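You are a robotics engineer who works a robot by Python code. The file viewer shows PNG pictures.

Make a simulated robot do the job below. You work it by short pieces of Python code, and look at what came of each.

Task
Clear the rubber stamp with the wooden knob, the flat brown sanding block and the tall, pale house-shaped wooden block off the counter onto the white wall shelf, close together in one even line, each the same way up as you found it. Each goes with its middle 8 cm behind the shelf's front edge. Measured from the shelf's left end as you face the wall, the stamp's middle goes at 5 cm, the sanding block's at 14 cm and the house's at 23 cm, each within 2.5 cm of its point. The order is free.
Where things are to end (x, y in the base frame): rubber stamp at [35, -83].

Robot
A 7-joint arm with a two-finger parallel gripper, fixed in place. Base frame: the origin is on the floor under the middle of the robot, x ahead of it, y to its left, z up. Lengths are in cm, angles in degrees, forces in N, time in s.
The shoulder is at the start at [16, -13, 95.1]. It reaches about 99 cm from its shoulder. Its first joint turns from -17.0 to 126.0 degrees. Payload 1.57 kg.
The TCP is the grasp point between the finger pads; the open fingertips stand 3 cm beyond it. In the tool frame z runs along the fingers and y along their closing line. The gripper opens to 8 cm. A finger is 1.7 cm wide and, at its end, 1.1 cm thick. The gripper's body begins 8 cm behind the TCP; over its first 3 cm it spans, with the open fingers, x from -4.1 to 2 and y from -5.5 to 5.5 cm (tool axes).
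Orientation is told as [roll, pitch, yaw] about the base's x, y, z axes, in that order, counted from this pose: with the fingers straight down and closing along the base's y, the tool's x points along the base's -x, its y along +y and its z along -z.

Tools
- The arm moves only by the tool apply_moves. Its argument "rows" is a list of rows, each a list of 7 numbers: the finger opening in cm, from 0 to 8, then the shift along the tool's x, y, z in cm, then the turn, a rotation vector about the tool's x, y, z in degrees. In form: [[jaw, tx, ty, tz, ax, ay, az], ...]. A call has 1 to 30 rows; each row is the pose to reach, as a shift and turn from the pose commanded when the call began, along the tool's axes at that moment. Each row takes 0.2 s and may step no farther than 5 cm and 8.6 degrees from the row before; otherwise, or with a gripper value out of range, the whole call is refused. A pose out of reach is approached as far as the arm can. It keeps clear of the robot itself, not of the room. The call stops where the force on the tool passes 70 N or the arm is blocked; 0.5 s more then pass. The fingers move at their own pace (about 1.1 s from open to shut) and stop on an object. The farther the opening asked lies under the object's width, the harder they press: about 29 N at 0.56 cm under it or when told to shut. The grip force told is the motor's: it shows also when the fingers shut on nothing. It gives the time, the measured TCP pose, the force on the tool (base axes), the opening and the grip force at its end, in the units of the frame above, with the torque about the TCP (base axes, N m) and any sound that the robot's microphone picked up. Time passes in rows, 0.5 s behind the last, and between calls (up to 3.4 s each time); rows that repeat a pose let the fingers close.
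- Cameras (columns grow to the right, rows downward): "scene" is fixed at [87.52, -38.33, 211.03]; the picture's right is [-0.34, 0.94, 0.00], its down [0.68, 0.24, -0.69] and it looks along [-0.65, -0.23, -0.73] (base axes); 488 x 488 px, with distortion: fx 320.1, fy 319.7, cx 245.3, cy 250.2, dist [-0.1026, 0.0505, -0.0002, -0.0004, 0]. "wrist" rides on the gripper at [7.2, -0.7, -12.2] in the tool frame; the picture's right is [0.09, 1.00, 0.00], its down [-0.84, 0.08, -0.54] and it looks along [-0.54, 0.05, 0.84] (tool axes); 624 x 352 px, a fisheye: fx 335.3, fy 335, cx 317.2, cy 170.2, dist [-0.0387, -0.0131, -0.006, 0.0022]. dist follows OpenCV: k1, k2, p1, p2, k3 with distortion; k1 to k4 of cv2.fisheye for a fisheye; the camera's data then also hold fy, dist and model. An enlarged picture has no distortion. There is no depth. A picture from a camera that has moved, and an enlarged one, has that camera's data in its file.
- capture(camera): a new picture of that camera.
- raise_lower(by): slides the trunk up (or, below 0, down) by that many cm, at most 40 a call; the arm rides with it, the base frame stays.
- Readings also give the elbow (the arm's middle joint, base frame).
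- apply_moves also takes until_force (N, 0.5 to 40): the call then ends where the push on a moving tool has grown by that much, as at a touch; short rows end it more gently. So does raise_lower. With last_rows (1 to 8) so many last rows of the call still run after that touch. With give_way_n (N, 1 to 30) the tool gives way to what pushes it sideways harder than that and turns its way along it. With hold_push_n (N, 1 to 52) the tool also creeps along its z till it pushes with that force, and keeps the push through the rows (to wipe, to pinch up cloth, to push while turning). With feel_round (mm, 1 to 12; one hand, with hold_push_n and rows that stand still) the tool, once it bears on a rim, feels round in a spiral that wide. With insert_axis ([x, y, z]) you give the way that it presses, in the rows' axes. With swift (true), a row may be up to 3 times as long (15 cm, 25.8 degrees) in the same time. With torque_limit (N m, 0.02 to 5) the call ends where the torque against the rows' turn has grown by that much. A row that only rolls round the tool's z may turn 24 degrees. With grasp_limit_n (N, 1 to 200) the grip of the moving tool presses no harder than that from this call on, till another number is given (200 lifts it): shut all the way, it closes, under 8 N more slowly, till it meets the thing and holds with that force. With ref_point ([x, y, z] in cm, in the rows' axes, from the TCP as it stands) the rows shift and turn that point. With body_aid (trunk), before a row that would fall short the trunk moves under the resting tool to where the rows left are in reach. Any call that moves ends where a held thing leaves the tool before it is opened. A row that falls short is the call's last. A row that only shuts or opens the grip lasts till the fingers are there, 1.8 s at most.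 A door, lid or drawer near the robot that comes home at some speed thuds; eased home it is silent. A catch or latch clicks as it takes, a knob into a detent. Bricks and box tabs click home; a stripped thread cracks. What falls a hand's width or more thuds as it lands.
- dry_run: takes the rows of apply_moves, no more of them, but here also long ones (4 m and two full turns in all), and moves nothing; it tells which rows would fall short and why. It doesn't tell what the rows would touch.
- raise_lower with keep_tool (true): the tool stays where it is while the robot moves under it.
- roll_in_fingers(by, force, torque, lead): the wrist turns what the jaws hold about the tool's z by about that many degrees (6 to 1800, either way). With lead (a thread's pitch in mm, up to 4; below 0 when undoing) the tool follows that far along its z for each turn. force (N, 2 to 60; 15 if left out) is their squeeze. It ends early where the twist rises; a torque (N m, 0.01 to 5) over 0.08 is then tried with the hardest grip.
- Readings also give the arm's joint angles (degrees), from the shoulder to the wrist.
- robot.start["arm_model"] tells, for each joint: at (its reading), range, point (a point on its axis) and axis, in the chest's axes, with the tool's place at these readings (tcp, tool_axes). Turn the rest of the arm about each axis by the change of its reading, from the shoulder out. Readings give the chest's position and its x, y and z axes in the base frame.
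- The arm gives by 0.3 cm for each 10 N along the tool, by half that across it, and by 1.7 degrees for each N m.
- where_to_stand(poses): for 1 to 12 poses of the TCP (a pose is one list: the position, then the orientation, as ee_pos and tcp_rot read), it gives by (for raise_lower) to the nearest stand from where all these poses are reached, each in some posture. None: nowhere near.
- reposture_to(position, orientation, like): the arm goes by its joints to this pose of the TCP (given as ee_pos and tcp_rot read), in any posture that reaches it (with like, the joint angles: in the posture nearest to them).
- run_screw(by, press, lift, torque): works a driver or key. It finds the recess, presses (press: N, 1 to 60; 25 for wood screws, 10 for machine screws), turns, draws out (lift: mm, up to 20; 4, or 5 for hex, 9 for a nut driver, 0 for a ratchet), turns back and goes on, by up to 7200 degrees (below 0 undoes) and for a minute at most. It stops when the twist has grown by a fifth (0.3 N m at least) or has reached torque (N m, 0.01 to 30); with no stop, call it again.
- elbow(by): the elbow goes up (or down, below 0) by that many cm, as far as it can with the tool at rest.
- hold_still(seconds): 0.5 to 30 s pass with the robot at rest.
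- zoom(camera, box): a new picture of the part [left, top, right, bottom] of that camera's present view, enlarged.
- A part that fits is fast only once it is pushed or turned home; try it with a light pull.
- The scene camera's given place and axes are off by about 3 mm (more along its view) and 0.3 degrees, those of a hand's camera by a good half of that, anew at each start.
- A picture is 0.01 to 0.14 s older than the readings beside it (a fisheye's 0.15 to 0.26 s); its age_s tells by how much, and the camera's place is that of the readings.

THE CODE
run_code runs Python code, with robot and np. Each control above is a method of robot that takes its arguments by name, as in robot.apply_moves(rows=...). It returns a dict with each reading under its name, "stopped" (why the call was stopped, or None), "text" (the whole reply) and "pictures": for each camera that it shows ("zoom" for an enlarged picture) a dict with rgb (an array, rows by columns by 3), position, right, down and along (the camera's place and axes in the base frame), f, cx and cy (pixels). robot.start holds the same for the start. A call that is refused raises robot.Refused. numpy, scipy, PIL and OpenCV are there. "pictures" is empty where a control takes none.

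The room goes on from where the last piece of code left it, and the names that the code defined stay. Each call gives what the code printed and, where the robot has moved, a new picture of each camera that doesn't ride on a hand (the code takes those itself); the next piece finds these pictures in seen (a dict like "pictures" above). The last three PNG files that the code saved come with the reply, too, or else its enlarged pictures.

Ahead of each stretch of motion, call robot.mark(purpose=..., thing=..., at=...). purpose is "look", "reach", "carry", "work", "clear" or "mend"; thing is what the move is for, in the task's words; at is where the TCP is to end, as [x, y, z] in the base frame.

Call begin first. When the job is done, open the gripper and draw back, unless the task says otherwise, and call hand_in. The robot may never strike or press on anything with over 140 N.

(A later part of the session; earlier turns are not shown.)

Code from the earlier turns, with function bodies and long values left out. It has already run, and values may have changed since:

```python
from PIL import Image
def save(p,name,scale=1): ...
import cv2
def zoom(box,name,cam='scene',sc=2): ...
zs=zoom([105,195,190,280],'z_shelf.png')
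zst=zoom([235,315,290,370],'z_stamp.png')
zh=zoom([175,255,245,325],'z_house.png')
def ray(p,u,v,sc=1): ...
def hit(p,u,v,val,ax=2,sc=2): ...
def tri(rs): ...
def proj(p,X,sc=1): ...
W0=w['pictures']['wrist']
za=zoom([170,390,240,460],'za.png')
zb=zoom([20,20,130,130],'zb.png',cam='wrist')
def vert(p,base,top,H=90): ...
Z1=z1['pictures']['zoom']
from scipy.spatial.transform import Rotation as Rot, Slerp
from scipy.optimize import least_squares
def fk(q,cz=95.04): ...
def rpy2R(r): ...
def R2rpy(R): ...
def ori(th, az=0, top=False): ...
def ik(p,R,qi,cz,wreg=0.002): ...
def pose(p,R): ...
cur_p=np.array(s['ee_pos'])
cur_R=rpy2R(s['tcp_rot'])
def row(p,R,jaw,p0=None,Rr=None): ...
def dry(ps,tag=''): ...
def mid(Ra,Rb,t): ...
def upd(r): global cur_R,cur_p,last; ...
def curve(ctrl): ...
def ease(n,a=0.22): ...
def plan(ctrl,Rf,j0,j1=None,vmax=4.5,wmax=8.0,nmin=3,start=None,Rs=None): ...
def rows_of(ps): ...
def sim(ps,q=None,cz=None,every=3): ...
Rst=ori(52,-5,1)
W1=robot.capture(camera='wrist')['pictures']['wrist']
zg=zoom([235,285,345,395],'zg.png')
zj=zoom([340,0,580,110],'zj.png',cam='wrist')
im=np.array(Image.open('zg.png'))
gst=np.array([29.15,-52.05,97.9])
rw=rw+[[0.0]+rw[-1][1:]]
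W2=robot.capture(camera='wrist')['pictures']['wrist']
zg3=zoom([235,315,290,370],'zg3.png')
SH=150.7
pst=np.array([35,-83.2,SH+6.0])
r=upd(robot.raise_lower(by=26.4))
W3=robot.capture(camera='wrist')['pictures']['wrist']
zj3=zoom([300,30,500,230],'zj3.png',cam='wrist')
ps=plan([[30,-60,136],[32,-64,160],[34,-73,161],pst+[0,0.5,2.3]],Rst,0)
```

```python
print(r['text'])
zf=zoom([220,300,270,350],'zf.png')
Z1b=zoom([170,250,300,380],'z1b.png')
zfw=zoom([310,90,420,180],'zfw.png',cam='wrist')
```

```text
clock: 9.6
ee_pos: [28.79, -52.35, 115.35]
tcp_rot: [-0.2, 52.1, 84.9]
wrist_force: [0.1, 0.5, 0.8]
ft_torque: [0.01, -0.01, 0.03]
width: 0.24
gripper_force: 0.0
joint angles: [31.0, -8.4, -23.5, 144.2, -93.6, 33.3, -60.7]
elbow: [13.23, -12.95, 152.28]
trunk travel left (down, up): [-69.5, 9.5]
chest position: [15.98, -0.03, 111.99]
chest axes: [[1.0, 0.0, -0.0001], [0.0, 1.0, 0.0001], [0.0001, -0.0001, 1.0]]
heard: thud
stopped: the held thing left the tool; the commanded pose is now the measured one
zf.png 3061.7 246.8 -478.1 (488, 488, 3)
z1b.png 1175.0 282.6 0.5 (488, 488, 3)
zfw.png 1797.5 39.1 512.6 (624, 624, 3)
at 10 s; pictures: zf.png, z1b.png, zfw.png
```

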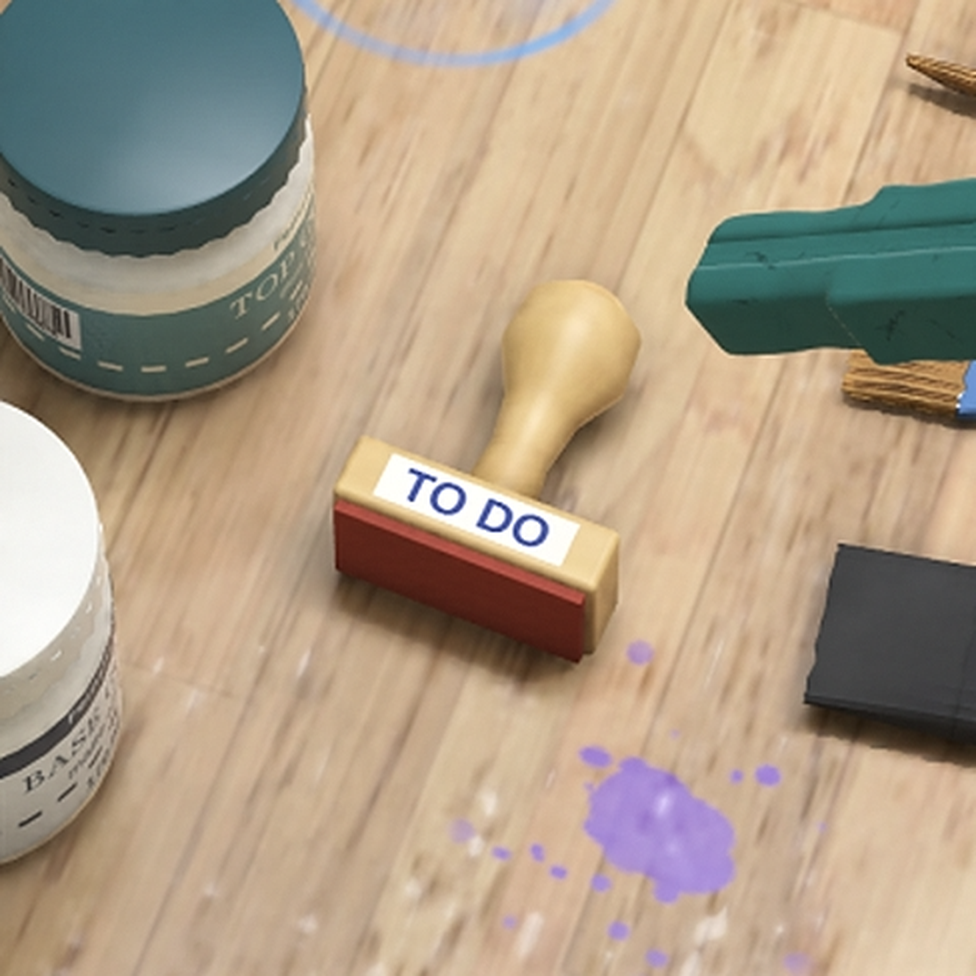

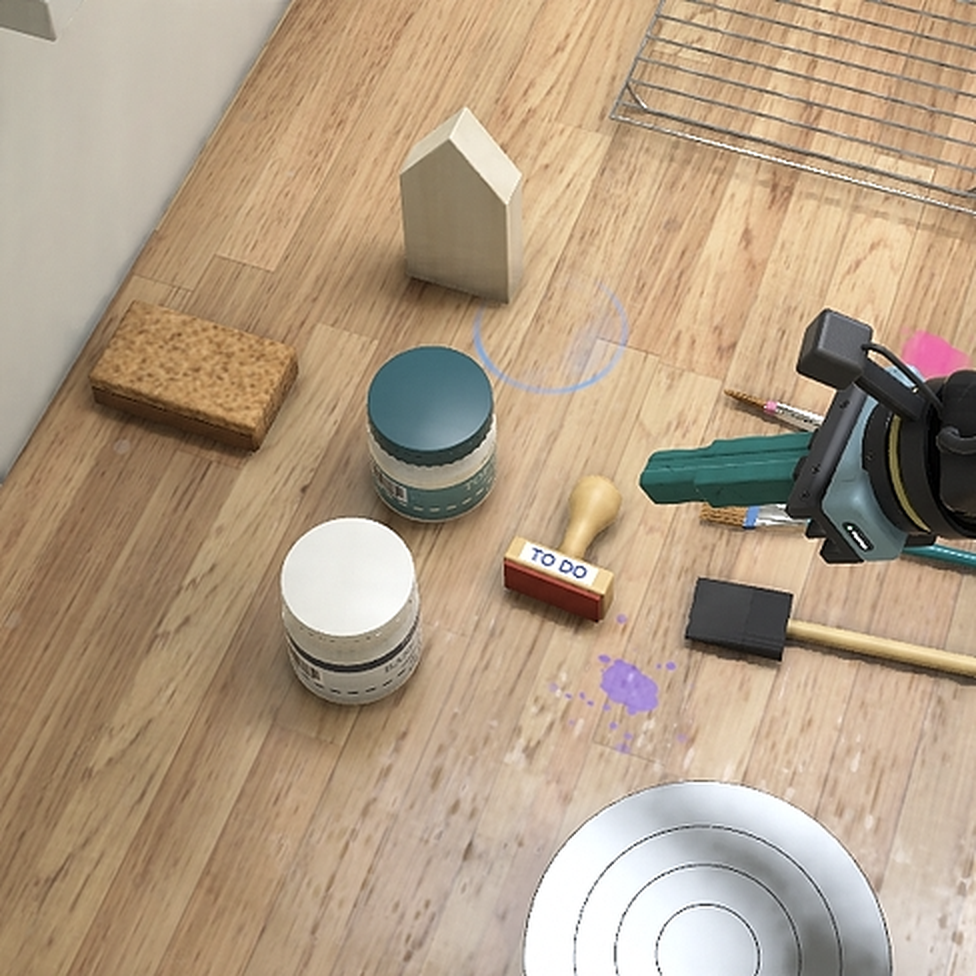

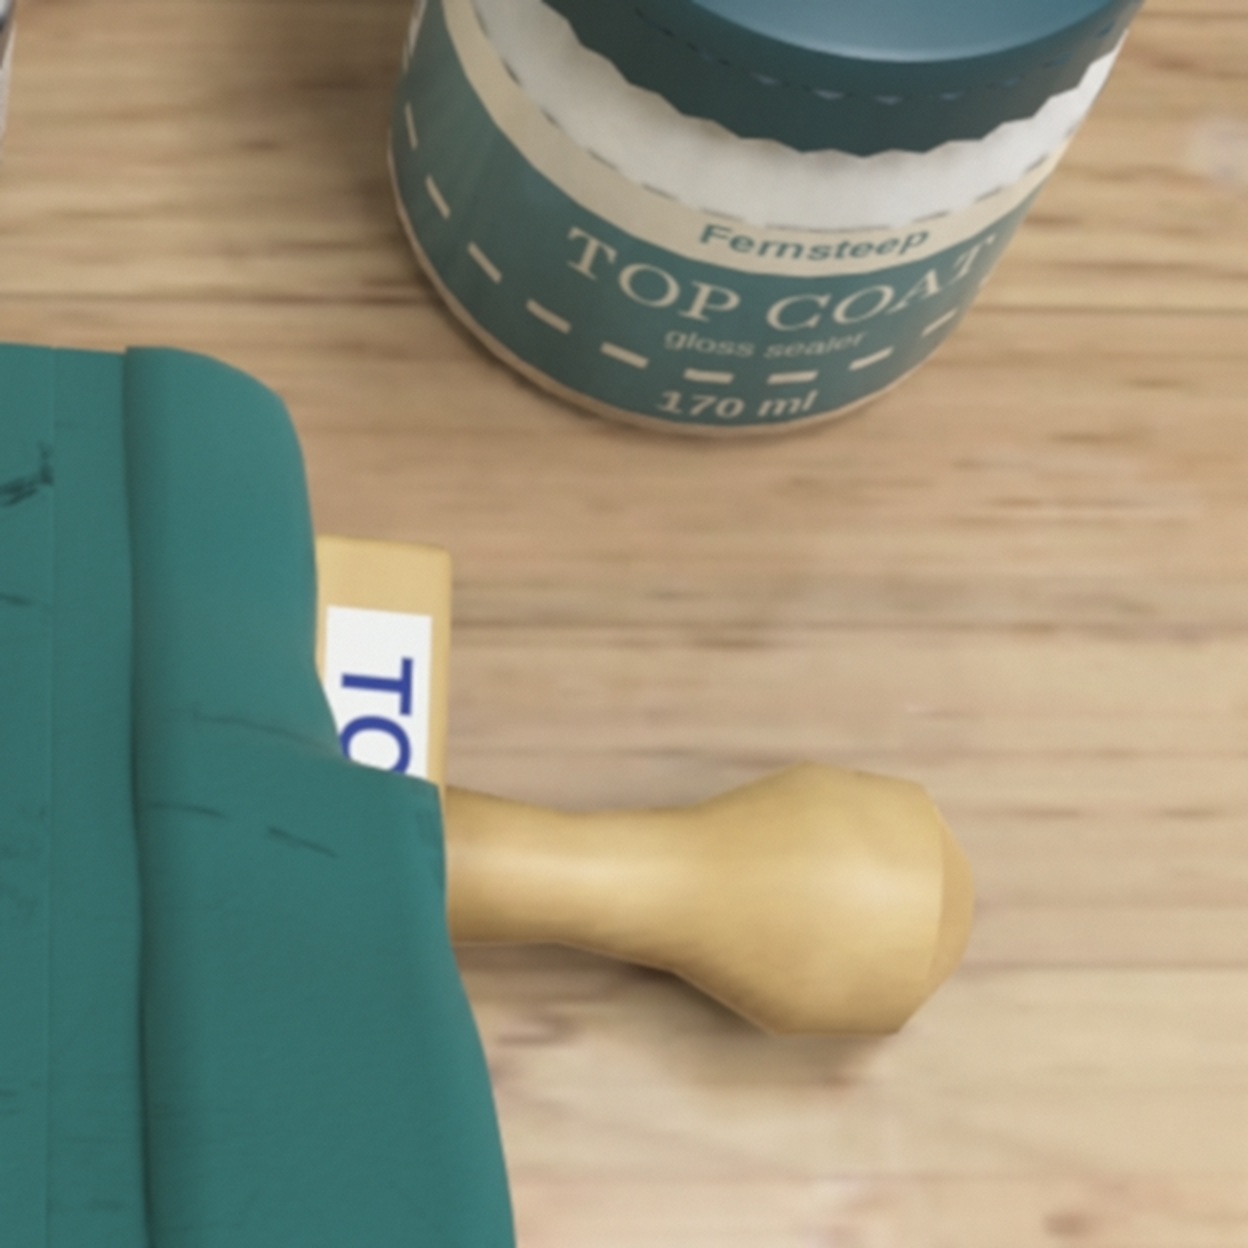

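```python
def rect(p,Hh,x0=-5,x1=60,y0=-95,y1=-33,k=14):
    xs=np.arange(x0,x1,1/k);ys=np.arange(y0,y1,1/k);X,Y=np.meshgrid(xs,ys)
    uv=proj(p,np.c_[X.ravel(),Y.ravel(),np.full(X.size,Hh)]).reshape(*X.shape,2).astype('float32')
    g=np.asarray(p['rgb']).astype('uint8')
    im=cv2.remap(g,uv[...,0],uv[...,1],cv2.INTER_CUBIC)
    ok=(uv[...,0]>2)&(uv[...,0]<g.shape[1]-3)&(uv[...,1]>2)&(uv[...,1]<g.shape[0]-3)
    G=cv2.cvtColor(im,cv2.COLOR_RGB2GRAY).astype('float32');G=cv2.GaussianBlur(G,(0,0),1.2)-cv2.GaussianBlur(G,(0,0),8)
    return G,uv,ok
def match(A,B,hw=24,sr=16,step=24):
    Ga,ua,oa=A;Gb,ub,ob=B;out=[]
    for i in range(hw+sr,Ga.shape[0]-hw-sr,step):
        for j in range(hw+sr,Ga.shape[1]-hw-sr,step):
            if not(oa[i-hw:i+hw+1,j-hw:j+hw+1].all() and ob[i-hw-sr:i+hw+sr+1,j-hw-sr:j+hw+sr+1].all()):continue
            m=cv2.matchTemplate(Gb[i-hw-sr:i+hw+sr+1,j-hw-sr:j+hw+sr+1],Ga[i-hw:i+hw+1,j-hw:j+hw+1],cv2.TM_CCOEFF_NORMED)
            a,b=np.unravel_index(m.argmax(),m.shape)
            if m[a,b]<0.8 or not(3<a<2*sr-3 and 3<b<2*sr-3):continue
            if m[a,b]-max(m[a,b-3],m[a,b+3],m[a-3,b],m[a+3,b],m[a+3,b+3],m[a-3,b+3])<0.02:continue
            da=.5*(m[a-1,b]-m[a+1,b])/(m[a-1,b]-2*m[a,b]+m[a+1,b]);db=.5*(m[a,b-1]-m[a,b+1])/(m[a,b-1]-2*m[a,b]+m[a,b+1])
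            I,J=i+a-sr,j+b-sr
            out.append((ua[i,j],ub[I,J]+da*(ub[I+1,J]-ub[I,J])+db*(ub[I,J+1]-ub[I,J])))
    return out
pics={'Z1':(Z1,'s'),'Z1b':(Z1b,'s'),'zh':(zh,'s'),'W1':(W1,1),'zj':(zj,1),'W2':(W2,2),'W3':(W3,3),'zj3':(zj3,3),'zb':(zb,0),'za':(za,'s')}
RC={k:rect(v[0],91.8) for k,v in pics.items()}
pairs=[('Z1','W1'),('Z1','zj'),('Z1','W2'),('Z1b','W3'),('Z1b','zj3'),('zh','zj'),('zh','zj3'),('W1','W2'),('W1','W3'),('zj','zj3'),('W2','W3'),('za','zb'),('Z1','zb'),('W3','zb')]
MM=[]
for a,b in pairs:
    m=match(RC[a],RC[b]);print(a,b,len(m))
    if m: MM.append((a,b,np.array([ray(pics[a][0],*x[0])[1] for x in m]),np.array([ray(pics[b][0],*x[1])[1] for x in m])))
def camR(p): return np.array([p['right'],p['down'],p['along']]).T
def corr(p,kind,x):
    C=camR(p)
    if kind=='s': return p['position']+C@x[0:3],Rot.from_rotvec(C@np.radians(x[3:6])).as_matrix()
    e=x[13+6*kind:19+6*kind] if kind!='w' else np.zeros(6)
    return p['position']+C@(x[6:9]+e[:3]),Rot.from_rotvec(C@np.radians(x[9:12]+e[3:])).as_matrix()
sig=np.r_[.25,.25,.45,[.25]*3,[.15]*3,[.15]*3,10,[.07,.07,.07,.1,.1,.1]*4]
def res(x):
    o=[]
    for a,b,da,db in MM:
        X=[]
        for n,d in((a,da),(b,db)):
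            c,Rr=corr(*pics[n],x);d=d@Rr.T;X.append(c+d*((91.8+x[12]-c[2])/d[:,2])[:,None])
        e=((X[0]-X[1])[:,:2]/0.06).ravel();o.append(np.sign(e)*np.sqrt(np.log1p(e*e)))
    return np.r_[np.concatenate(o),x/sig]
sol=least_squares(res,np.zeros(37));xc=sol.x
print(xc[:6],xc[6:12],'H',91.8+xc[12],xc[13:].reshape(4,6),np.median(np.abs(sol.fun)),np.sqrt(np.diag(np.linalg.inv(sol.jac.T@sol.jac)))[:13])
```

```text
Z1 W1 143
Z1 zj 128
Z1 W2 142
Z1b W3 62
Z1b zj3 80
zh zj 44
zh zj3 27
W1 W2 186
W1 W3 234
zj zj3 110
W2 W3 169
za zb 14
Z1 zb 1
W3 zb 48
[-0.39  0.19  0.07  0.2   0.25 -0.12] [ 0.05  0.14 -0.1  -0.07  0.11 -0.1 ] H 91.90467121071832 [[-0.02  0.01  0.04 -0.04  0.11  0.01]
 [ 0.07 -0.05  0.03 -0.16  0.07  0.  ]
 [ 0.06 -0.09 -0.19  0.02 -0.03 -0.07]
 [-0.1   0.16  0.09  0.15 -0.09  0.01]] 0.40215850030770506 [0.16 0.15 0.26 0.04 0.08 0.09 0.1  0.09 0.13 0.06 0.05 0.1  0.17]
at 10 s; pictures: none, as the robot has not moved
```

```python
def fix(p,kind=None):
    if kind is None: kind='s' if abs(p['position'][2]-211.03)<.1 else 'w'
    c,Rr=corr(p,kind,xc);q=dict(p);q['position']=c
    for k in('right','down','along'):q[k]=Rr@p[k]
    return q
H=91.9
F=fix(zf);FW=fix(zfw,3);ZH=fix(zh);ZJ=fix(zj,1);ZJ3=fix(zj3,3);ZS=fix(zs)
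print('label corner',tri([ray(F,392,453,2),ray(FW,432,617,2)]),tri([ray(F,373,493,2),ray(FW,328,605,2)]))
for q in [(364,434),(334,490),(601,592),(619,534)]: print('base top',hit(F,*q,H+2.8))
print('rubber',hit(F,336,502,H+2.65),hit(F,582,603,H+2.65),hit(F,579,661,H+.15),hit(F,337,571,H+.15))
print('knob',hit(FW,810,763,H+1.45),hit(FW,775,1033,H+1.45),hit(FW,972,905,H+1.9))
def circ(pts):
    pts=np.array(pts)[:,:2];A=np.c_[2*pts,np.ones(len(pts))];c=np.linalg.lstsq(A,(pts**2).sum(1),rcond=None)[0];return c[:2],np.sqrt(c[2]+c[0]**2+c[1]**2)
for h in (98.5,99,99.5):
    print(h,circ([hit(ZH,*q,h) for q in[(609,683),(728,583),(846,683),(728,780)]]),circ([hit(ZJ3,*q,h) for q in[(302,275),(452,152),(634,305),(485,432)]]))
print('block',tri([ray(ZH,87,638,2),ray(ZJ,84,171,2)]),tri([ray(ZH,170,494,2),ray(ZJ,247,181,2)]),tri([ray(ZH,399,781,2),ray(ZJ3,267,145,2)]))
for q in [(396,738),(87,638),(170,494),(472,583)]: print(hit(ZH,*q,H+2.7))
print(hit(ZJ3,267,145,H),hit(ZJ3,487,152,H))
print('house',[tri([ray(ZH,*a,2),ray(ZJ,*b,2)]) for a,b in[((763,192),(1020,60)),((793,131),(1137,69)),((869,318),(860,423)),((897,262),(953,429)),((668,263),(768,231)),((875,502),(577,720))]])
print('shelf',hit(ZS,808,634,-75,1),hit(ZS,808,634,40,0),'wall',hit(ZH,2,705,H),hit(ZS,92,440,151))
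```

```text
label corner (array([ 23.51, -63.25,  94.81]), [0.0, 0.0]) (array([ 24.63, -63.27,  94.99]), [0.01, 0.01])
base top [ 23.21 -64.    94.7 ]
base top [ 24.7  -64.13  94.7 ]
base top [ 25.07 -57.97  94.7 ]
base top [ 23.64 -58.06  94.7 ]
rubber [ 24.88 -64.02  94.55] [ 25.37 -58.29  94.55] [ 25.36 -58.32  92.05] [ 25.09 -63.96  92.05]
knob [ 19.2  -62.24  93.35] [ 19.87 -59.16  93.35] [ 17.76 -60.43  93.8 ]
98.5 (array([ 18.71, -70.74]), np.float64(3.5704709317406493)) (array([ 19.18, -71.2 ]), np.float64(3.6271889638000516))
99 (array([ 19.02, -70.6 ]), np.float64(3.5545800185502845)) (array([ 19.36, -70.79]), np.float64(3.5664826288304114))
99.5 (array([ 19.33, -70.45]), np.float64(3.53868910535904)) (array([ 19.54, -70.39]), np.float64(3.5057762938606922))
block (array([ 21.65, -91.47,  94.64]), [0.06, 0.06]) (array([ 15.78, -91.52,  94.69]), [0.04, 0.04]) (array([ 21.86, -80.83,  92.14]), [0.06, 0.06])
[ 21.79 -80.73  94.6 ]
[ 21.7  -91.47  94.6 ]
[ 15.77 -91.55  94.6 ]
[ 15.66 -80.9   94.6 ]
[ 21.86 -81.    91.9 ] [ 15.82 -81.    91.9 ]
house [(array([  6.66, -74.06, 106.63]), [0.02, 0.02]), (array([  4.05, -74.09, 106.64]), [0.0, 0.0]), (array([  6.55, -70.62, 101.81]), [0.08, 0.08]), (array([  4.18, -70.59, 101.82]), [0.04, 0.04]), (array([  6.61, -77.48, 101.73]), [0.04, 0.04]), (array([  6.7 , -70.55,  92.22]), [0.01, 0.01])]
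shelf [ 39.61 -75.   150.34] [ 40.   -74.71 150.83] wall [ 23.37 -94.05  91.9 ] [ 40.23 -94.15 151.  ]
at 10 s; pictures: none, as the robot has not moved
```

```python
Rp=ori(22,86.2,0)
dn=np.array([np.cos(np.radians(-3.8)),np.sin(np.radians(-3.8)),0])
bc=np.array([24.15,-61.04,H+1.4])
tip=bc-0.22*dn+[0,0,-0.6]
g2=tip-3*Rp[:,2]; pre=g2-4.5*Rp[:,2]
ps=plan([[23,-59.5,108],pre],Rp,2,7.6)
sim(ps);d=robot.dry_run(rows=rows_of(ps)+[row(g2,Rp,7.6)]);print(len(ps),g2,d['text'])
if d['text'].startswith('every'):
    robot.mark(purpose='mend',thing='rubber stamp',at=[float(x) for x in g2])
    r=upd(robot.apply_moves(rows=rows_of(ps)))
    W4=robot.capture(camera='wrist')['pictures']['wrist'];save(W4,'w4.png',2)
    zg4=zoom([210,285,280,355],'zg4.png')
    print(pre)
```

```text
0 [ 28.7 -52.5 115.2] [ 31.  -8. -24. 144. -93.  33. -61.] 0.0 elbow [ 13. -13. 152.] wrist [ 30. -35. 129.]
3 [ 27.4 -54.  113.5] [ 33.  -4. -28. 139. -76.  27. -67.] 0.0 elbow [ 15. -15. 152.] wrist [ 30. -39. 130.]
6 [ 25.5 -56.3 110.5] [ 40.   3. -31. 131. -34.  22. -93.] 0.0 elbow [ 19. -18. 152.] wrist [ 27. -45. 130.]
9 [ 23.7 -58.3 107.3] [  58.   11.  -24.  124.    5.   28. -116.] 0.0 elbow [ 21. -23. 151.] wrist [ 23. -51. 129.]
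12 [ 22.3 -59.9 103.6] [  71.   19.  -19.  118.   27.   38. -123.] 0.0 elbow [ 20. -29. 149.] wrist [ 18. -57. 126.]
15 [ 21.3 -60.7 100.3] [  80.   27.  -16.  114.   39.   46. -123.] 0.0 elbow [ 19. -34. 146.] wrist [ 14. -60. 121.]
17 [ 21.1 -60.8  99.7] [  81.   28.  -16.  114.   42.   48. -123.] 0.0 elbow [ 18. -35. 146.] wrist [ 13. -60. 121.]
18 [ 22.81 -60.95  95.48] every row is in reach
{'stopped': None, 'clock': 14.0, 'ee_pos': [21.22, -61.05, 99.7], 'tcp_rot': [-0.1, -21.9, -3.7], 'wrist_force': [-0.3, -0.1, 0.1], 'width': 7.61, 'gripper_force': 0.1, 'joint angles': [77.3, 28.8, -20.7, 113.9, 44.0, 49.0, -124.3], 'elbow': [19.53, -35.23, 145.64], 'trunk travel left (down, up)': [-69.5, 9.5]}
zg4.png 2190.7 245.7 -239.0 (488, 488, 3)
[ 21.13 -60.84  99.65]
at 14 s; pictures: scene, w4.png, zg4.png
```

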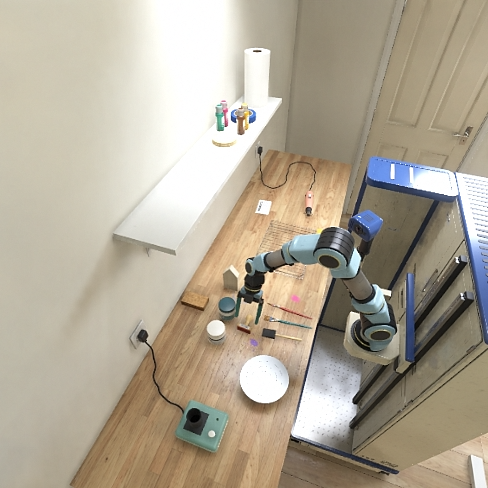

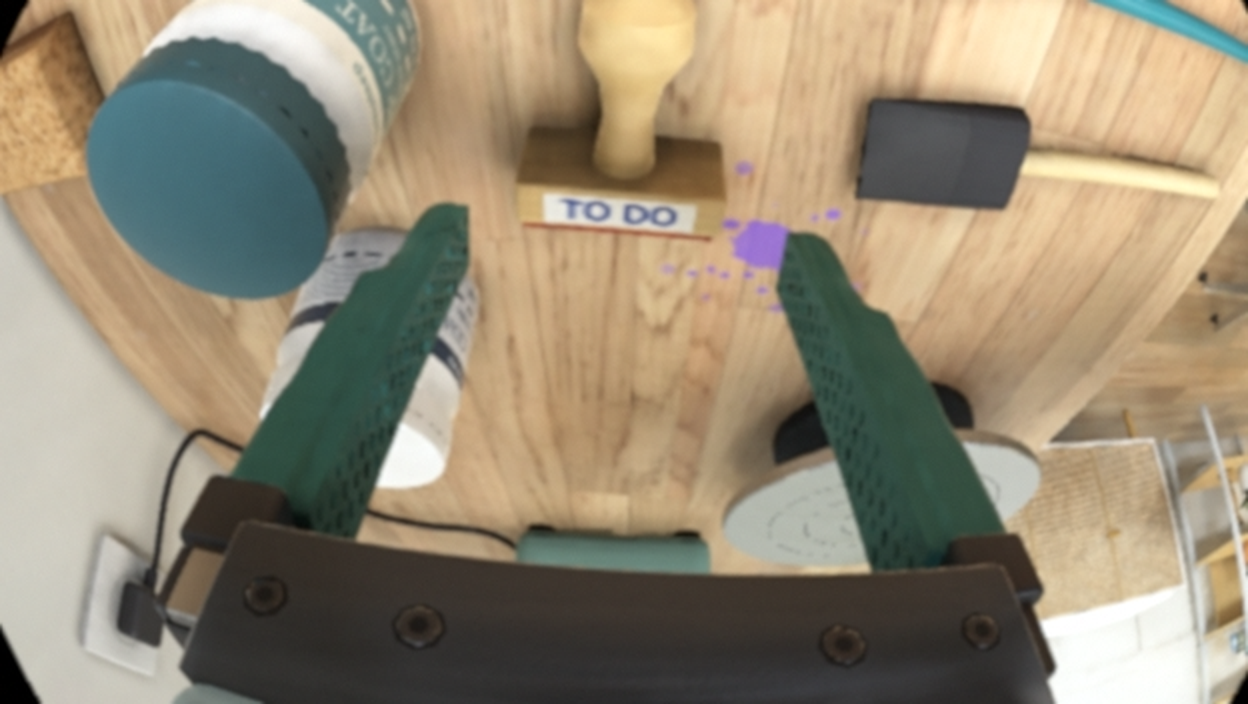

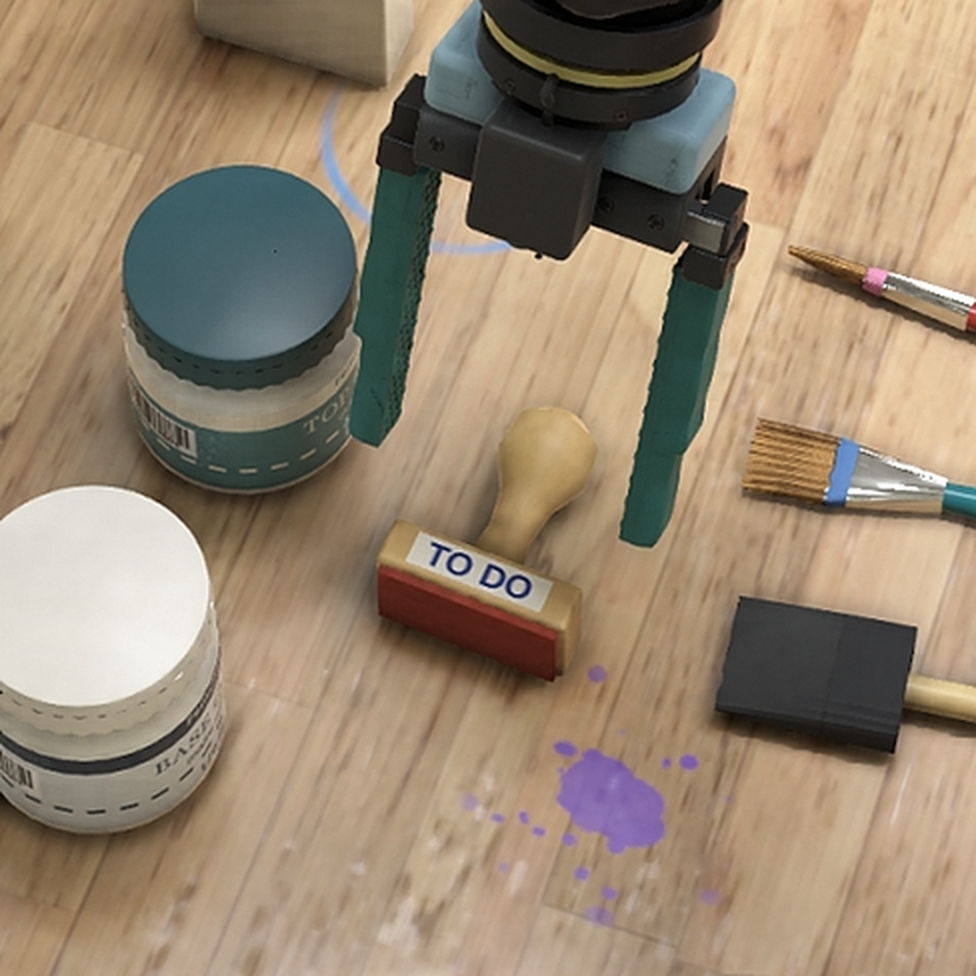

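```python
W4f=fix(W4);G4=fix(zg4)
L=[tri([ray(W4f,*a,2),ray(F,*b,2)]) for a,b in[((543,193),(392,453)),((544,223),(373,493)),((697,205),(580,521)),((693,233),(563,564))]]
for l in L:print(l)
lc=np.mean([l[0] for l in L],0);print(lc,'tool',cur_R.T@(lc-cur_p))
print('dot',tri([ray(W4f,744,168,2),ray(F,639,652,2)]),tri([ray(W4f,834,214,2),ray(F,768,775,2)]))
print('rubber',tri([ray(W4f,524,226,2),ray(F,336,502,2)]),tri([ray(W4f,712,239,2),ray(F,582,603,2)]))
print('tips',proj(W4f,[cur_p+cur_R@np.array([x,y,3]) for y in(-3.8,3.8) for x in(.85,-.85)],2))
print('tips scene',proj(G4,[cur_p+cur_R@np.array([x,y,3]) for y in(-3.8,3.8) for x in(.85,-.85)],2))
for h in (99,99.3,99.6): print(h,circ([hit(W4f,*q,h) for q in[(87,160),(165,80),(330,225),(250,298)]]),circ([hit(G4,*q,h) for q in[(123,265),(242,166),(358,262),(240,360)]]))
```

```text
(array([ 23.04, -63.57,  94.  ]), [0.15, 0.15])
(array([ 24.16, -63.6 ,  94.12]), [0.15, 0.15])
(array([ 23.28, -59.14,  94.03]), [0.09, 0.09])
(array([ 24.4 , -59.15,  94.08]), [0.1, 0.1])
[ 23.72 -61.37  94.06] tool [-0.23 -0.14  6.17]
dot (array([ 24.2 , -57.4 ,  91.04]), [0.06, 0.06]) (array([ 26.02, -53.85,  91.06]), [0.02, 0.02])
rubber (array([ 24.52, -64.3 ,  93.92]), [0.14, 0.14]) (array([ 24.96, -58.51,  93.75]), [0.08, 0.08])
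tips [[478.95 209.95]
 [479.64 270.36]
 [780.97 235.4 ]
 [768.73 293.76]]
tips scene [[393.34 422.32]
 [371.41 452.87]
 [627.19 510.97]
 [607.57 543.01]]
99 (array([ 18.52, -71.02]), np.float64(3.55445043310662)) (array([ 18.96, -70.66]), np.float64(3.5348304806245734))
99.3 (array([ 18.25, -70.7 ]), np.float64(3.4414310640232335)) (array([ 19.15, -70.57]), np.float64(3.5253489074407485))
99.6 (array([ 17.98, -70.37]), np.float64(3.3284116949391938)) (array([ 19.33, -70.49]), np.float64(3.51586733425569))
at 14 s; pictures: none, as the robot has not moved
```

```python
def relpose(Wp,refs,Hh=H,sr=20):
    A=rect(Wp,Hh);X=[];D=[]
    for Rf in refs:
        B=rect(Rf,Hh)
        for a,b in match(B,A,sr=sr,step=16):
            X.append(hit(Rf,*a,Hh,sc=1));D.append(ray(Wp,*b)[1])
    X=np.array(X);D=np.array(D);c0=Wp['position']
    def f(x):
        v=X-(c0+x[:3]);v/=np.linalg.norm(v,axis=1)[:,None]
        return ((v-Rot.from_rotvec(np.radians(x[3:])).apply(D))*335).ravel()
    so=least_squares(f,np.zeros(6),loss='cauchy');x=so.x
    Rr=Rot.from_rotvec(np.radians(x[3:]))
    tcp=c0+x[:3]+Rr.apply(cur_p-c0)
    print(len(X),'cam shift',x,'res',np.median(np.abs(so.fun)).round(2),'tcp in map',tcp,'minus reading',tcp-cur_p)
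    q=dict(Wp);q['position']=c0+x[:3]
    for k in('right','down','along'):q[k]=Rr.apply(Wp[k])
    return tcp,q
t4,W4m=relpose(W4f,[fix(Z1b),fix(W1,1),fix(W2,2)])
print([tri([ray(W4m,*a,2),ray(F,*b,2)]) for a,b in[((543,193),(392,453)),((693,233),(563,564)),((744,168),(639,652))]])
print(cur_R.T@(W4['position']-cur_p),cur_R.T@camR(W4))
im=np.array(Image.open('zg4.png'))
for sy in (-1,1):
  for x in (-.85,.85):
    for y in (3.9,4.9):
      for pp,col in((cur_p,(255,0,0)),(t4,(255,255,0))):
        u=proj(G4,pp+cur_R@np.array([x,sy*y,3]),2)[0];cv2.circle(im,tuple(int(round(t)) for t in u),1,col,-1)
Image.fromarray(im[350:600,320:720]).resize((1200,750),Image.LANCZOS).save('zg2.png')
```

```text
27 cam shift [-0.47  1.57  1.05 -4.74 -1.38 -0.05] res 0.69 tcp in map [ 20.95 -60.2  101.07] minus reading [-0.27  0.85  1.37]
[(array([ 23.57, -63.37,  94.98]), [0.15, 0.15]), (array([ 24.83, -58.88,  94.91]), [0.03, 0.03]), (array([ 24.57, -57.26,  91.75]), [0.03, 0.03])]
[  7.22  -0.59 -12.13] [[ 0.09 -0.84 -0.54]
 [ 1.    0.08  0.05]
 [-0.   -0.54  0.84]]
at 14 s; pictures: zg2.png
```

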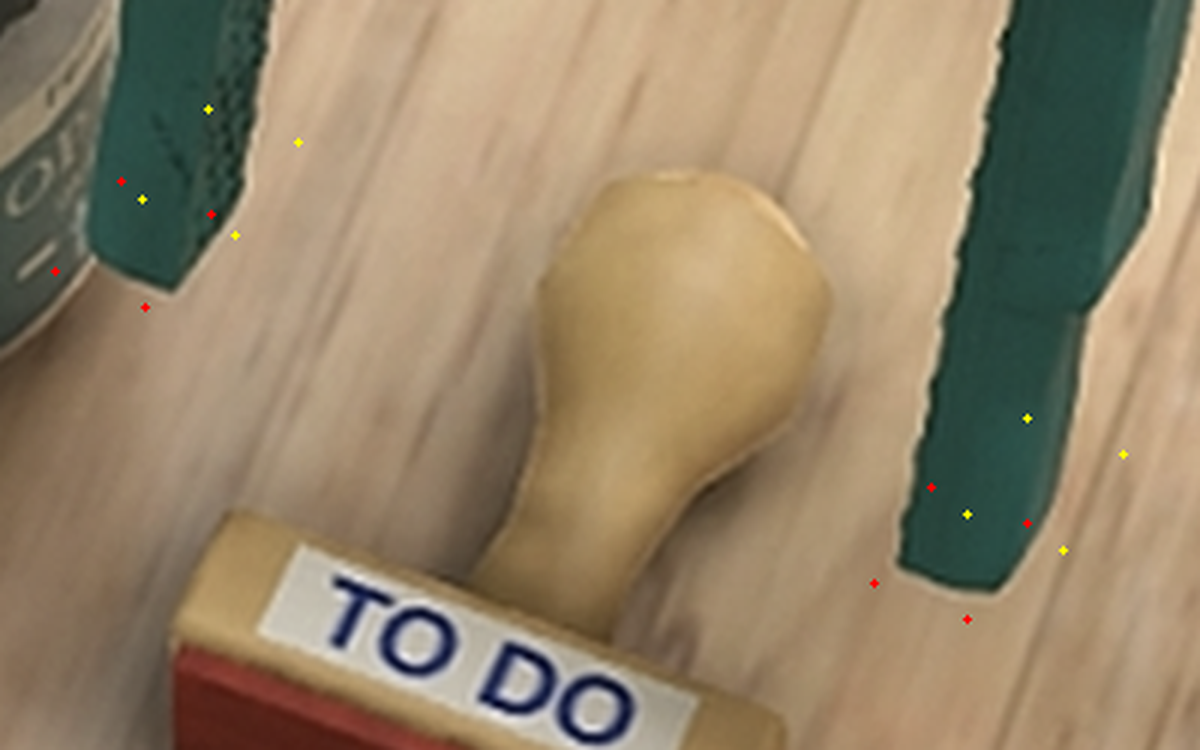

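```python
w4a=zoom([230,10,440,170],'w4a.png',cam='wrist')
def shifted(p,d):
    q=dict(p);q['position']=p['position']+np.array(d);return q
t4,W4m=relpose(shifted(fix(w4a),[.3,.3,.7]),[fix(Z1b),F,fix(W1,1),fix(W2,2)])
t4b,W4mb=relpose(shifted(W4f,[.3,.3,.7]),[fix(Z1b),F,fix(W1,1),fix(W2,2)])
print(W4m['position']-W4f['position'],W4mb['position']-W4f['position'])
```

```text
w4a.png 865.3 254.2 553.4 (624, 624, 3)
64 cam shift [ 0.54  0.05 -0.39 -0.03 -0.17 -0.01] res 0.11 tcp in map [ 21.79 -61.01  99.34] minus reading [ 0.57  0.04 -0.36]
218 cam shift [ 0.48 -0.02 -0.2   0.16 -0.03  0.17] res 0.09 tcp in map [ 21.71 -61.01  99.5 ] minus reading [ 0.49  0.04 -0.2 ]
[0.84 0.35 0.31] [0.78 0.28 0.5 ]
at 14 s; pictures: w4a.png
```

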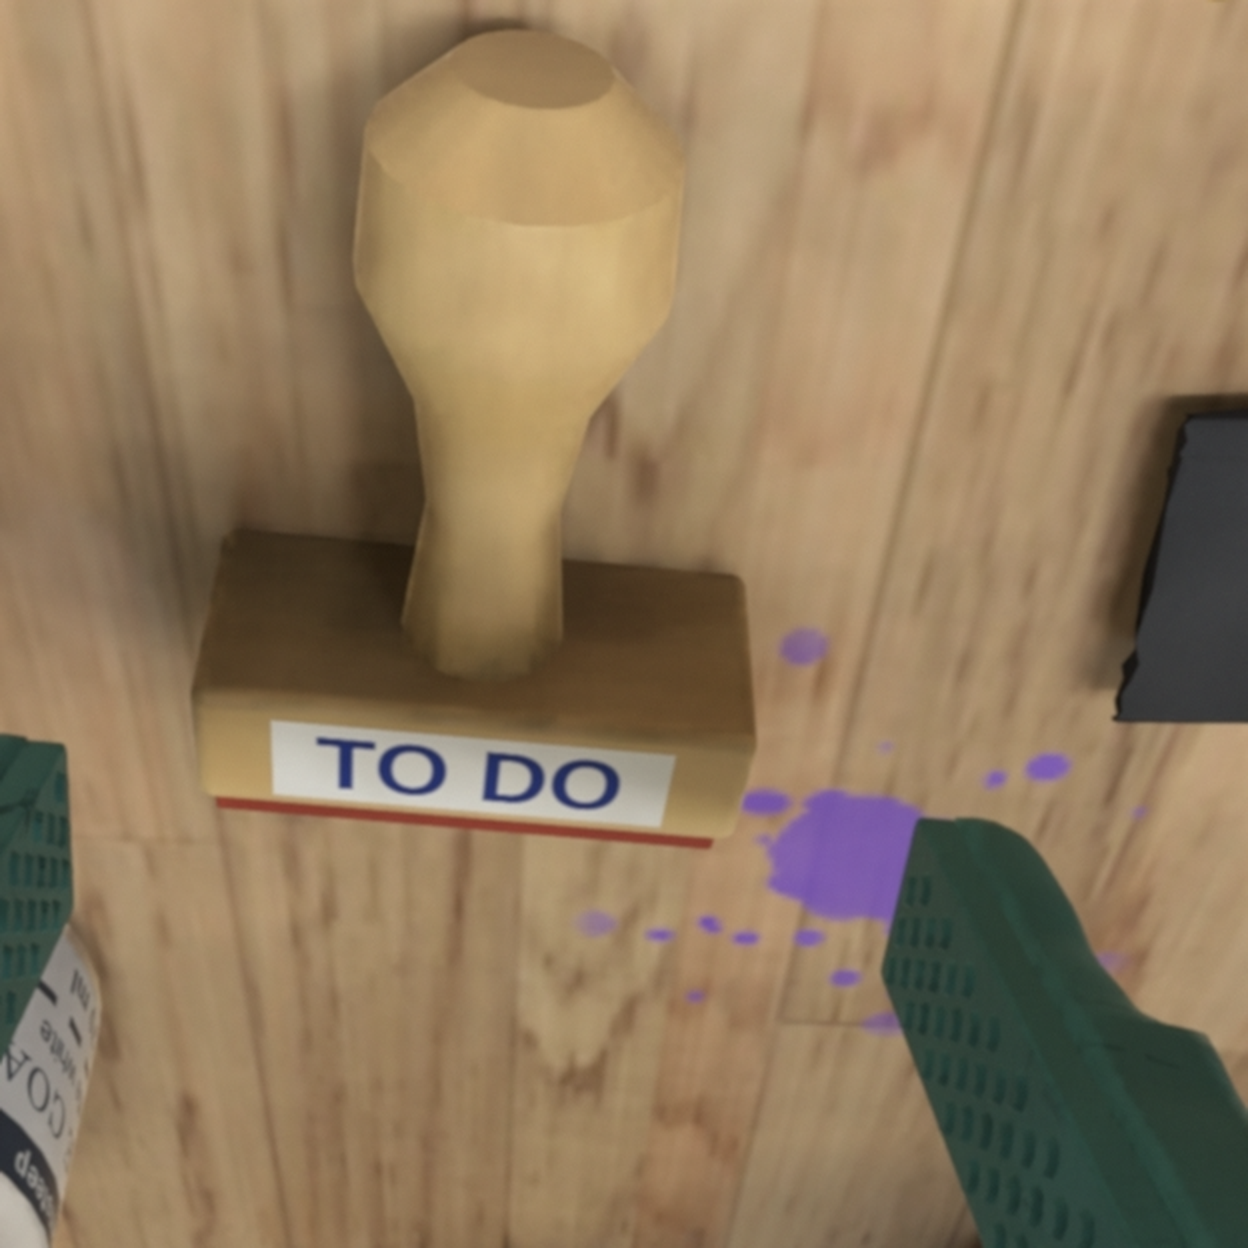

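```python
pics.update({'W4':(W4,4),'w4a':(w4a,4),'zf':(zf,'s')})
RC={k:rect(fix(*v),H) for k,v in pics.items() if v[1]!=4}
RC['W4']=rect(W4mb,H);RC['w4a']=rect(W4m,H)
pairs+= [('Z1b','W4'),('Z1b','w4a'),('zf','w4a'),('W1','W4'),('W2','W4'),('W3','W4')]
MM=[]
for a,b in pairs:
    m=match(RC[a],RC[b]); m=m[::max(1,len(m)//50)]
    if len(m)>3: MM.append((a,b,np.array([ray(pics[a][0],*x[0])[1] for x in m]),np.array([ray(pics[b][0],*x[1])[1] for x in m])))
poses={0:([57.24,-17.1,130.48],[.1,-.2,-.1],8),1:([28.99,-52.62,104.34],[-.1,52.2,85.1],5.55),2:([28.81,-52.3,97.79],[0,52.2,85.1],2.9),3:([28.79,-52.35,115.35],[-.2,52.1,84.9],.24),4:([21.22,-61.05,99.7],[-.1,-21.9,-3.7],7.61)}
Wk={0:W0,1:W1,2:W2,3:W3,4:W4}
for k in poses: print(rpy2R(poses[k][1]).T@(Wk[k]['position']-poses[k][0]))
fobs=[(w4a,4,4,1,-1,65,745),(w4a,4,4,-1,-1,72,915),(w4a,4,4,1,1,920,820),(w4a,4,4,-1,1,883,972),(zj,1,1,1,1,109,968),(zj,1,1,-1,1,91,1060),
(zg,'s',1,1,1,201,326),(zg,'s',1,-1,1,220,348.3),(zg3,'s',2,1,1,383,333),(zg3,'s',2,-1,1,420,379),(zg4,'s',4,-1,-1,378.3,447.7),(zg4,'s',4,1,-1,401.7,413.3),(zg4,'s',4,-1,1,619,537.7)]
sig=np.r_[.25,.25,.45,[.25]*3,[.15]*3,[.15]*3,10,[.12,.12,.12,.12,.12,.12]*5,.05,.1,.1]
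def tool(k,x):
    p,rp,wd=poses[k];C=camR(Wk[k]);e=x[13+6*k:19+6*k];Rr=Rot.from_rotvec(C@np.radians(e[3:])).as_matrix();c=Wk[k]['position']
    return c+C@e[:3]+Rr@(np.array(p)-c),Rr@rpy2R(rp),wd
def fres(x):
    o=[]
    for p,kind,k,sx,sy,u,v in fobs:
        t,R,wd=tool(k,x);X=t+R@np.array([sx*(.85+x[-3]),sy*(wd/2+x[-2]),3+x[-1]])
        c,Rr=corr(p,kind,x);d=Rr@ray(p,u,v,2)[1];o.append(np.cross(X-c,d)/.06)
    return np.concatenate(o)
x0=np.zeros(46);x0[:37]=xc;x0[37:40]=camR(W4).T@np.array([.8,.3,.42])
sol=least_squares(lambda x:np.r_[res(x),fres(x)],x0);x2=sol.x
print(x2[:6],x2[6:12],'H',91.8+x2[12],x2[-3:],np.median(np.abs(sol.fun)),np.sqrt(np.diag(np.linalg.inv(sol.jac.T@sol.jac)))[:13]);print(fres(x2).reshape(-1,3)*.06)
for k in poses: print(k,tool(k,x2)[0]-poses[k][0],x2[16+6*k:19+6*k])
```

```text
[  7.28  -0.68 -12.09]
[  7.24  -0.56 -12.05]
[  7.19  -0.74 -12.09]
[  7.21  -0.71 -12.04]
[  7.22  -0.59 -12.13]
[-0.53  0.18 -0.3   0.16  0.26 -0.07] [ 0.06  0.25  0.37  0.01  0.17 -0.05] H 91.20722650550697 [-0.02  0.05 -0.08] 0.42625479393893617 [0.16 0.13 0.26 0.05 0.07 0.07 0.03 0.04 0.07 0.06 0.05 0.08 0.09]
[[-0.03 -0.02 -0.02]
 [-0.04 -0.07 -0.02]
 [ 0.05 -0.03  0.04]
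 [ 0.04  0.02  0.05]
 [ 0.    0.02 -0.01]
 [-0.05  0.05 -0.01]
 [-0.01  0.01  0.  ]
 [-0.05  0.05  0.02]
 [ 0.01 -0.12  0.01]
 [-0.02 -0.16  0.03]
 [ 0.03 -0.03 -0.01]
 [ 0.03  0.12 -0.05]
 [ 0.03  0.   -0.02]]
0 [-0.11  0.03 -0.04] [0.08 0.01 0.02]
1 [-0.14 -0.07 -0.07] [-0.24  0.03  0.01]
2 [-0.08 -0.07  0.12] [-0.06 -0.04 -0.05]
3 [ 0.15  0.12 -0.13] [0.28 0.05 0.01]
4 [0.11 0.12 0.16] [-0.02  0.08 -0.07]
at 14 s; pictures: none, as the robot has not moved
```

```python
xc=x2.copy();H=91.8+x2[12]
F=fix(zf);FW=fix(zfw,3);ZH=fix(zh);ZJ=fix(zj,1);ZJ3=fix(zj3,3);ZS=fix(zs);A4=fix(w4a,4);G4=fix(zg4);W4f=fix(W4,4)
L=[tri([ray(A4,*a,2),ray(F,*b,2)]) for a,b in[((271,720),(392,453)),((274,793),(373,493)),((675,756),(580,521)),((662,826),(563,564))]]
for l in L:print(l)
lc=np.mean([l[0] for l in L],0);print('label centre',lc)
print('rubber',tri([ray(A4,217,806,2),ray(F,336,502,2)]),tri([ray(A4,711,849,2),ray(F,582,603,2)]))
print('base bottom',hit(A4,228,530,H+.05),hit(A4,743,576,H+.05), 'top',hit(A4,193,688,lc[2]-.05),hit(A4,756,740,lc[2]-.05))
for h in (98.3,98.6,99): print(h,circ([hit(W4f,*q,h) for q in[(87,160),(165,80),(330,225),(250,298)]]),circ([hit(G4,*q,h) for q in[(123,265),(242,166),(358,262),(240,360)]]))
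print('block',tri([ray(ZH,87,638,2),ray(ZJ,84,171,2)]),tri([ray(ZH,170,494,2),ray(ZJ,247,181,2)]),tri([ray(ZH,399,781,2),ray(ZJ3,267,145,2)]))
print('house',[tri([ray(ZH,*a,2),ray(ZJ,*b,2)])[0] for a,b in[((763,192),(1020,60)),((793,131),(1137,69)),((869,318),(860,423)),((897,262),(953,429)),((668,263),(768,231)),((875,502),(577,720))]])
print('shelf',hit(ZS,808,634,-75,1),hit(ZS,808,634,40,0),'wall',hit(ZH,2,705,H),hit(ZS,92,440,151))
print('tcp true',tool(4,x2)[0])
```

```text
(array([ 23.4 , -63.46,  94.25]), [0.0, 0.0])
(array([ 24.47, -63.51,  94.27]), [0.01, 0.01])
(array([ 23.63, -59.08,  94.31]), [0.01, 0.01])
(array([ 24.72, -59.1 ,  94.29]), [0.01, 0.01])
label centre [ 24.05 -61.29  94.28]
rubber (array([ 24.86, -64.21,  94.13]), [0.01, 0.01]) (array([ 25.32, -58.46,  94.04]), [0.01, 0.01])
base bottom [ 23.22 -64.29  91.26] [ 23.56 -58.2   91.26] top [ 23.02 -64.26  94.23] [ 23.42 -58.21  94.23]
98.3 (array([ 19.67, -71.58]), np.float64(3.79478560645185)) (array([ 18.72, -70.96]), np.float64(3.563775687446374))
98.6 (array([ 19.4 , -71.26]), np.float64(3.6820735165977627)) (array([ 18.91, -70.87]), np.float64(3.5542992515008485))
99 (array([ 19.04, -70.83]), np.float64(3.5317907301262994)) (array([ 19.15, -70.76]), np.float64(3.5416640035746))
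block (array([ 21.44, -91.93,  93.95]), [0.06, 0.06]) (array([ 15.53, -91.97,  94.  ]), [0.04, 0.04]) (array([ 21.69, -81.19,  91.51]), [0.03, 0.03])
house [array([  6.35, -74.35, 106.04]), array([  3.72, -74.39, 106.05]), array([  6.25, -70.89, 101.18]), array([  3.86, -70.86, 101.19]), array([  6.3 , -77.81, 101.1 ]), array([  6.4 , -70.82,  91.51])]
shelf [ 39.95 -75.   150.64] [ 40.   -74.96 150.71] wall [ 23.19 -94.52  91.21] [ 40.31 -94.42 151.  ]
tcp true [ 21.33 -60.93  99.86]
at 14 s; pictures: none, as the robot has not moved
```

```python
bc=np.array([24.08,-61.27,H+1.52])
tip=bc-0.15*dn;tip[2]=H+0.95
g2=tip-3*Rp[:,2]
cur_p=tool(4,x2)[0]
ps=plan([g2],cur_R,7.6,7.6,vmax=1.6)
rw=rows_of(ps);print(rw[-1])
robot.mark(purpose='mend',thing='rubber stamp',at=[float(x) for x in g2])
r=upd(robot.apply_moves(rows=rw+[[0.0]+rw[-1][1:]],grasp_limit_n=200))
W5=robot.capture(camera='wrist')['pictures']['wrist'];save(W5,'w5.png',2)
zg5=zoom([220,300,270,350],'zg5.png')
w5a=zoom([230,10,440,170],'w5a.png',cam='wrist')
print(g2)
```

```text
[7.6, 0.45043445245838803, -0.14773370432147864, 5.122055731977265, 5.150523245903234e-18, -1.1863080380001852e-15, 0.0]
{'stopped': None, 'clock': 16.3, 'ee_pos': [22.71, -61.04, 94.9], 'tcp_rot': [0.0, -21.8, -3.9], 'wrist_force': [-0.5, 0.7, -0.5], 'width': 6.08, 'gripper_force': 29.4, 'joint angles': [78.3, 33.7, -17.0, 114.9, 48.6, 43.4, -128.1], 'elbow': [20.35, -38.31, 143.75], 'trunk travel left (down, up)': [-69.5, 9.5]}
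zg5.png 3061.7 246.8 -478.1 (488, 488, 3)
w5a.png 865.3 254.2 553.4 (624, 624, 3)
[ 22.81 -61.19  94.94]
at 16 s; pictures: scene, w5.png, zg5.png, w5a.png
```

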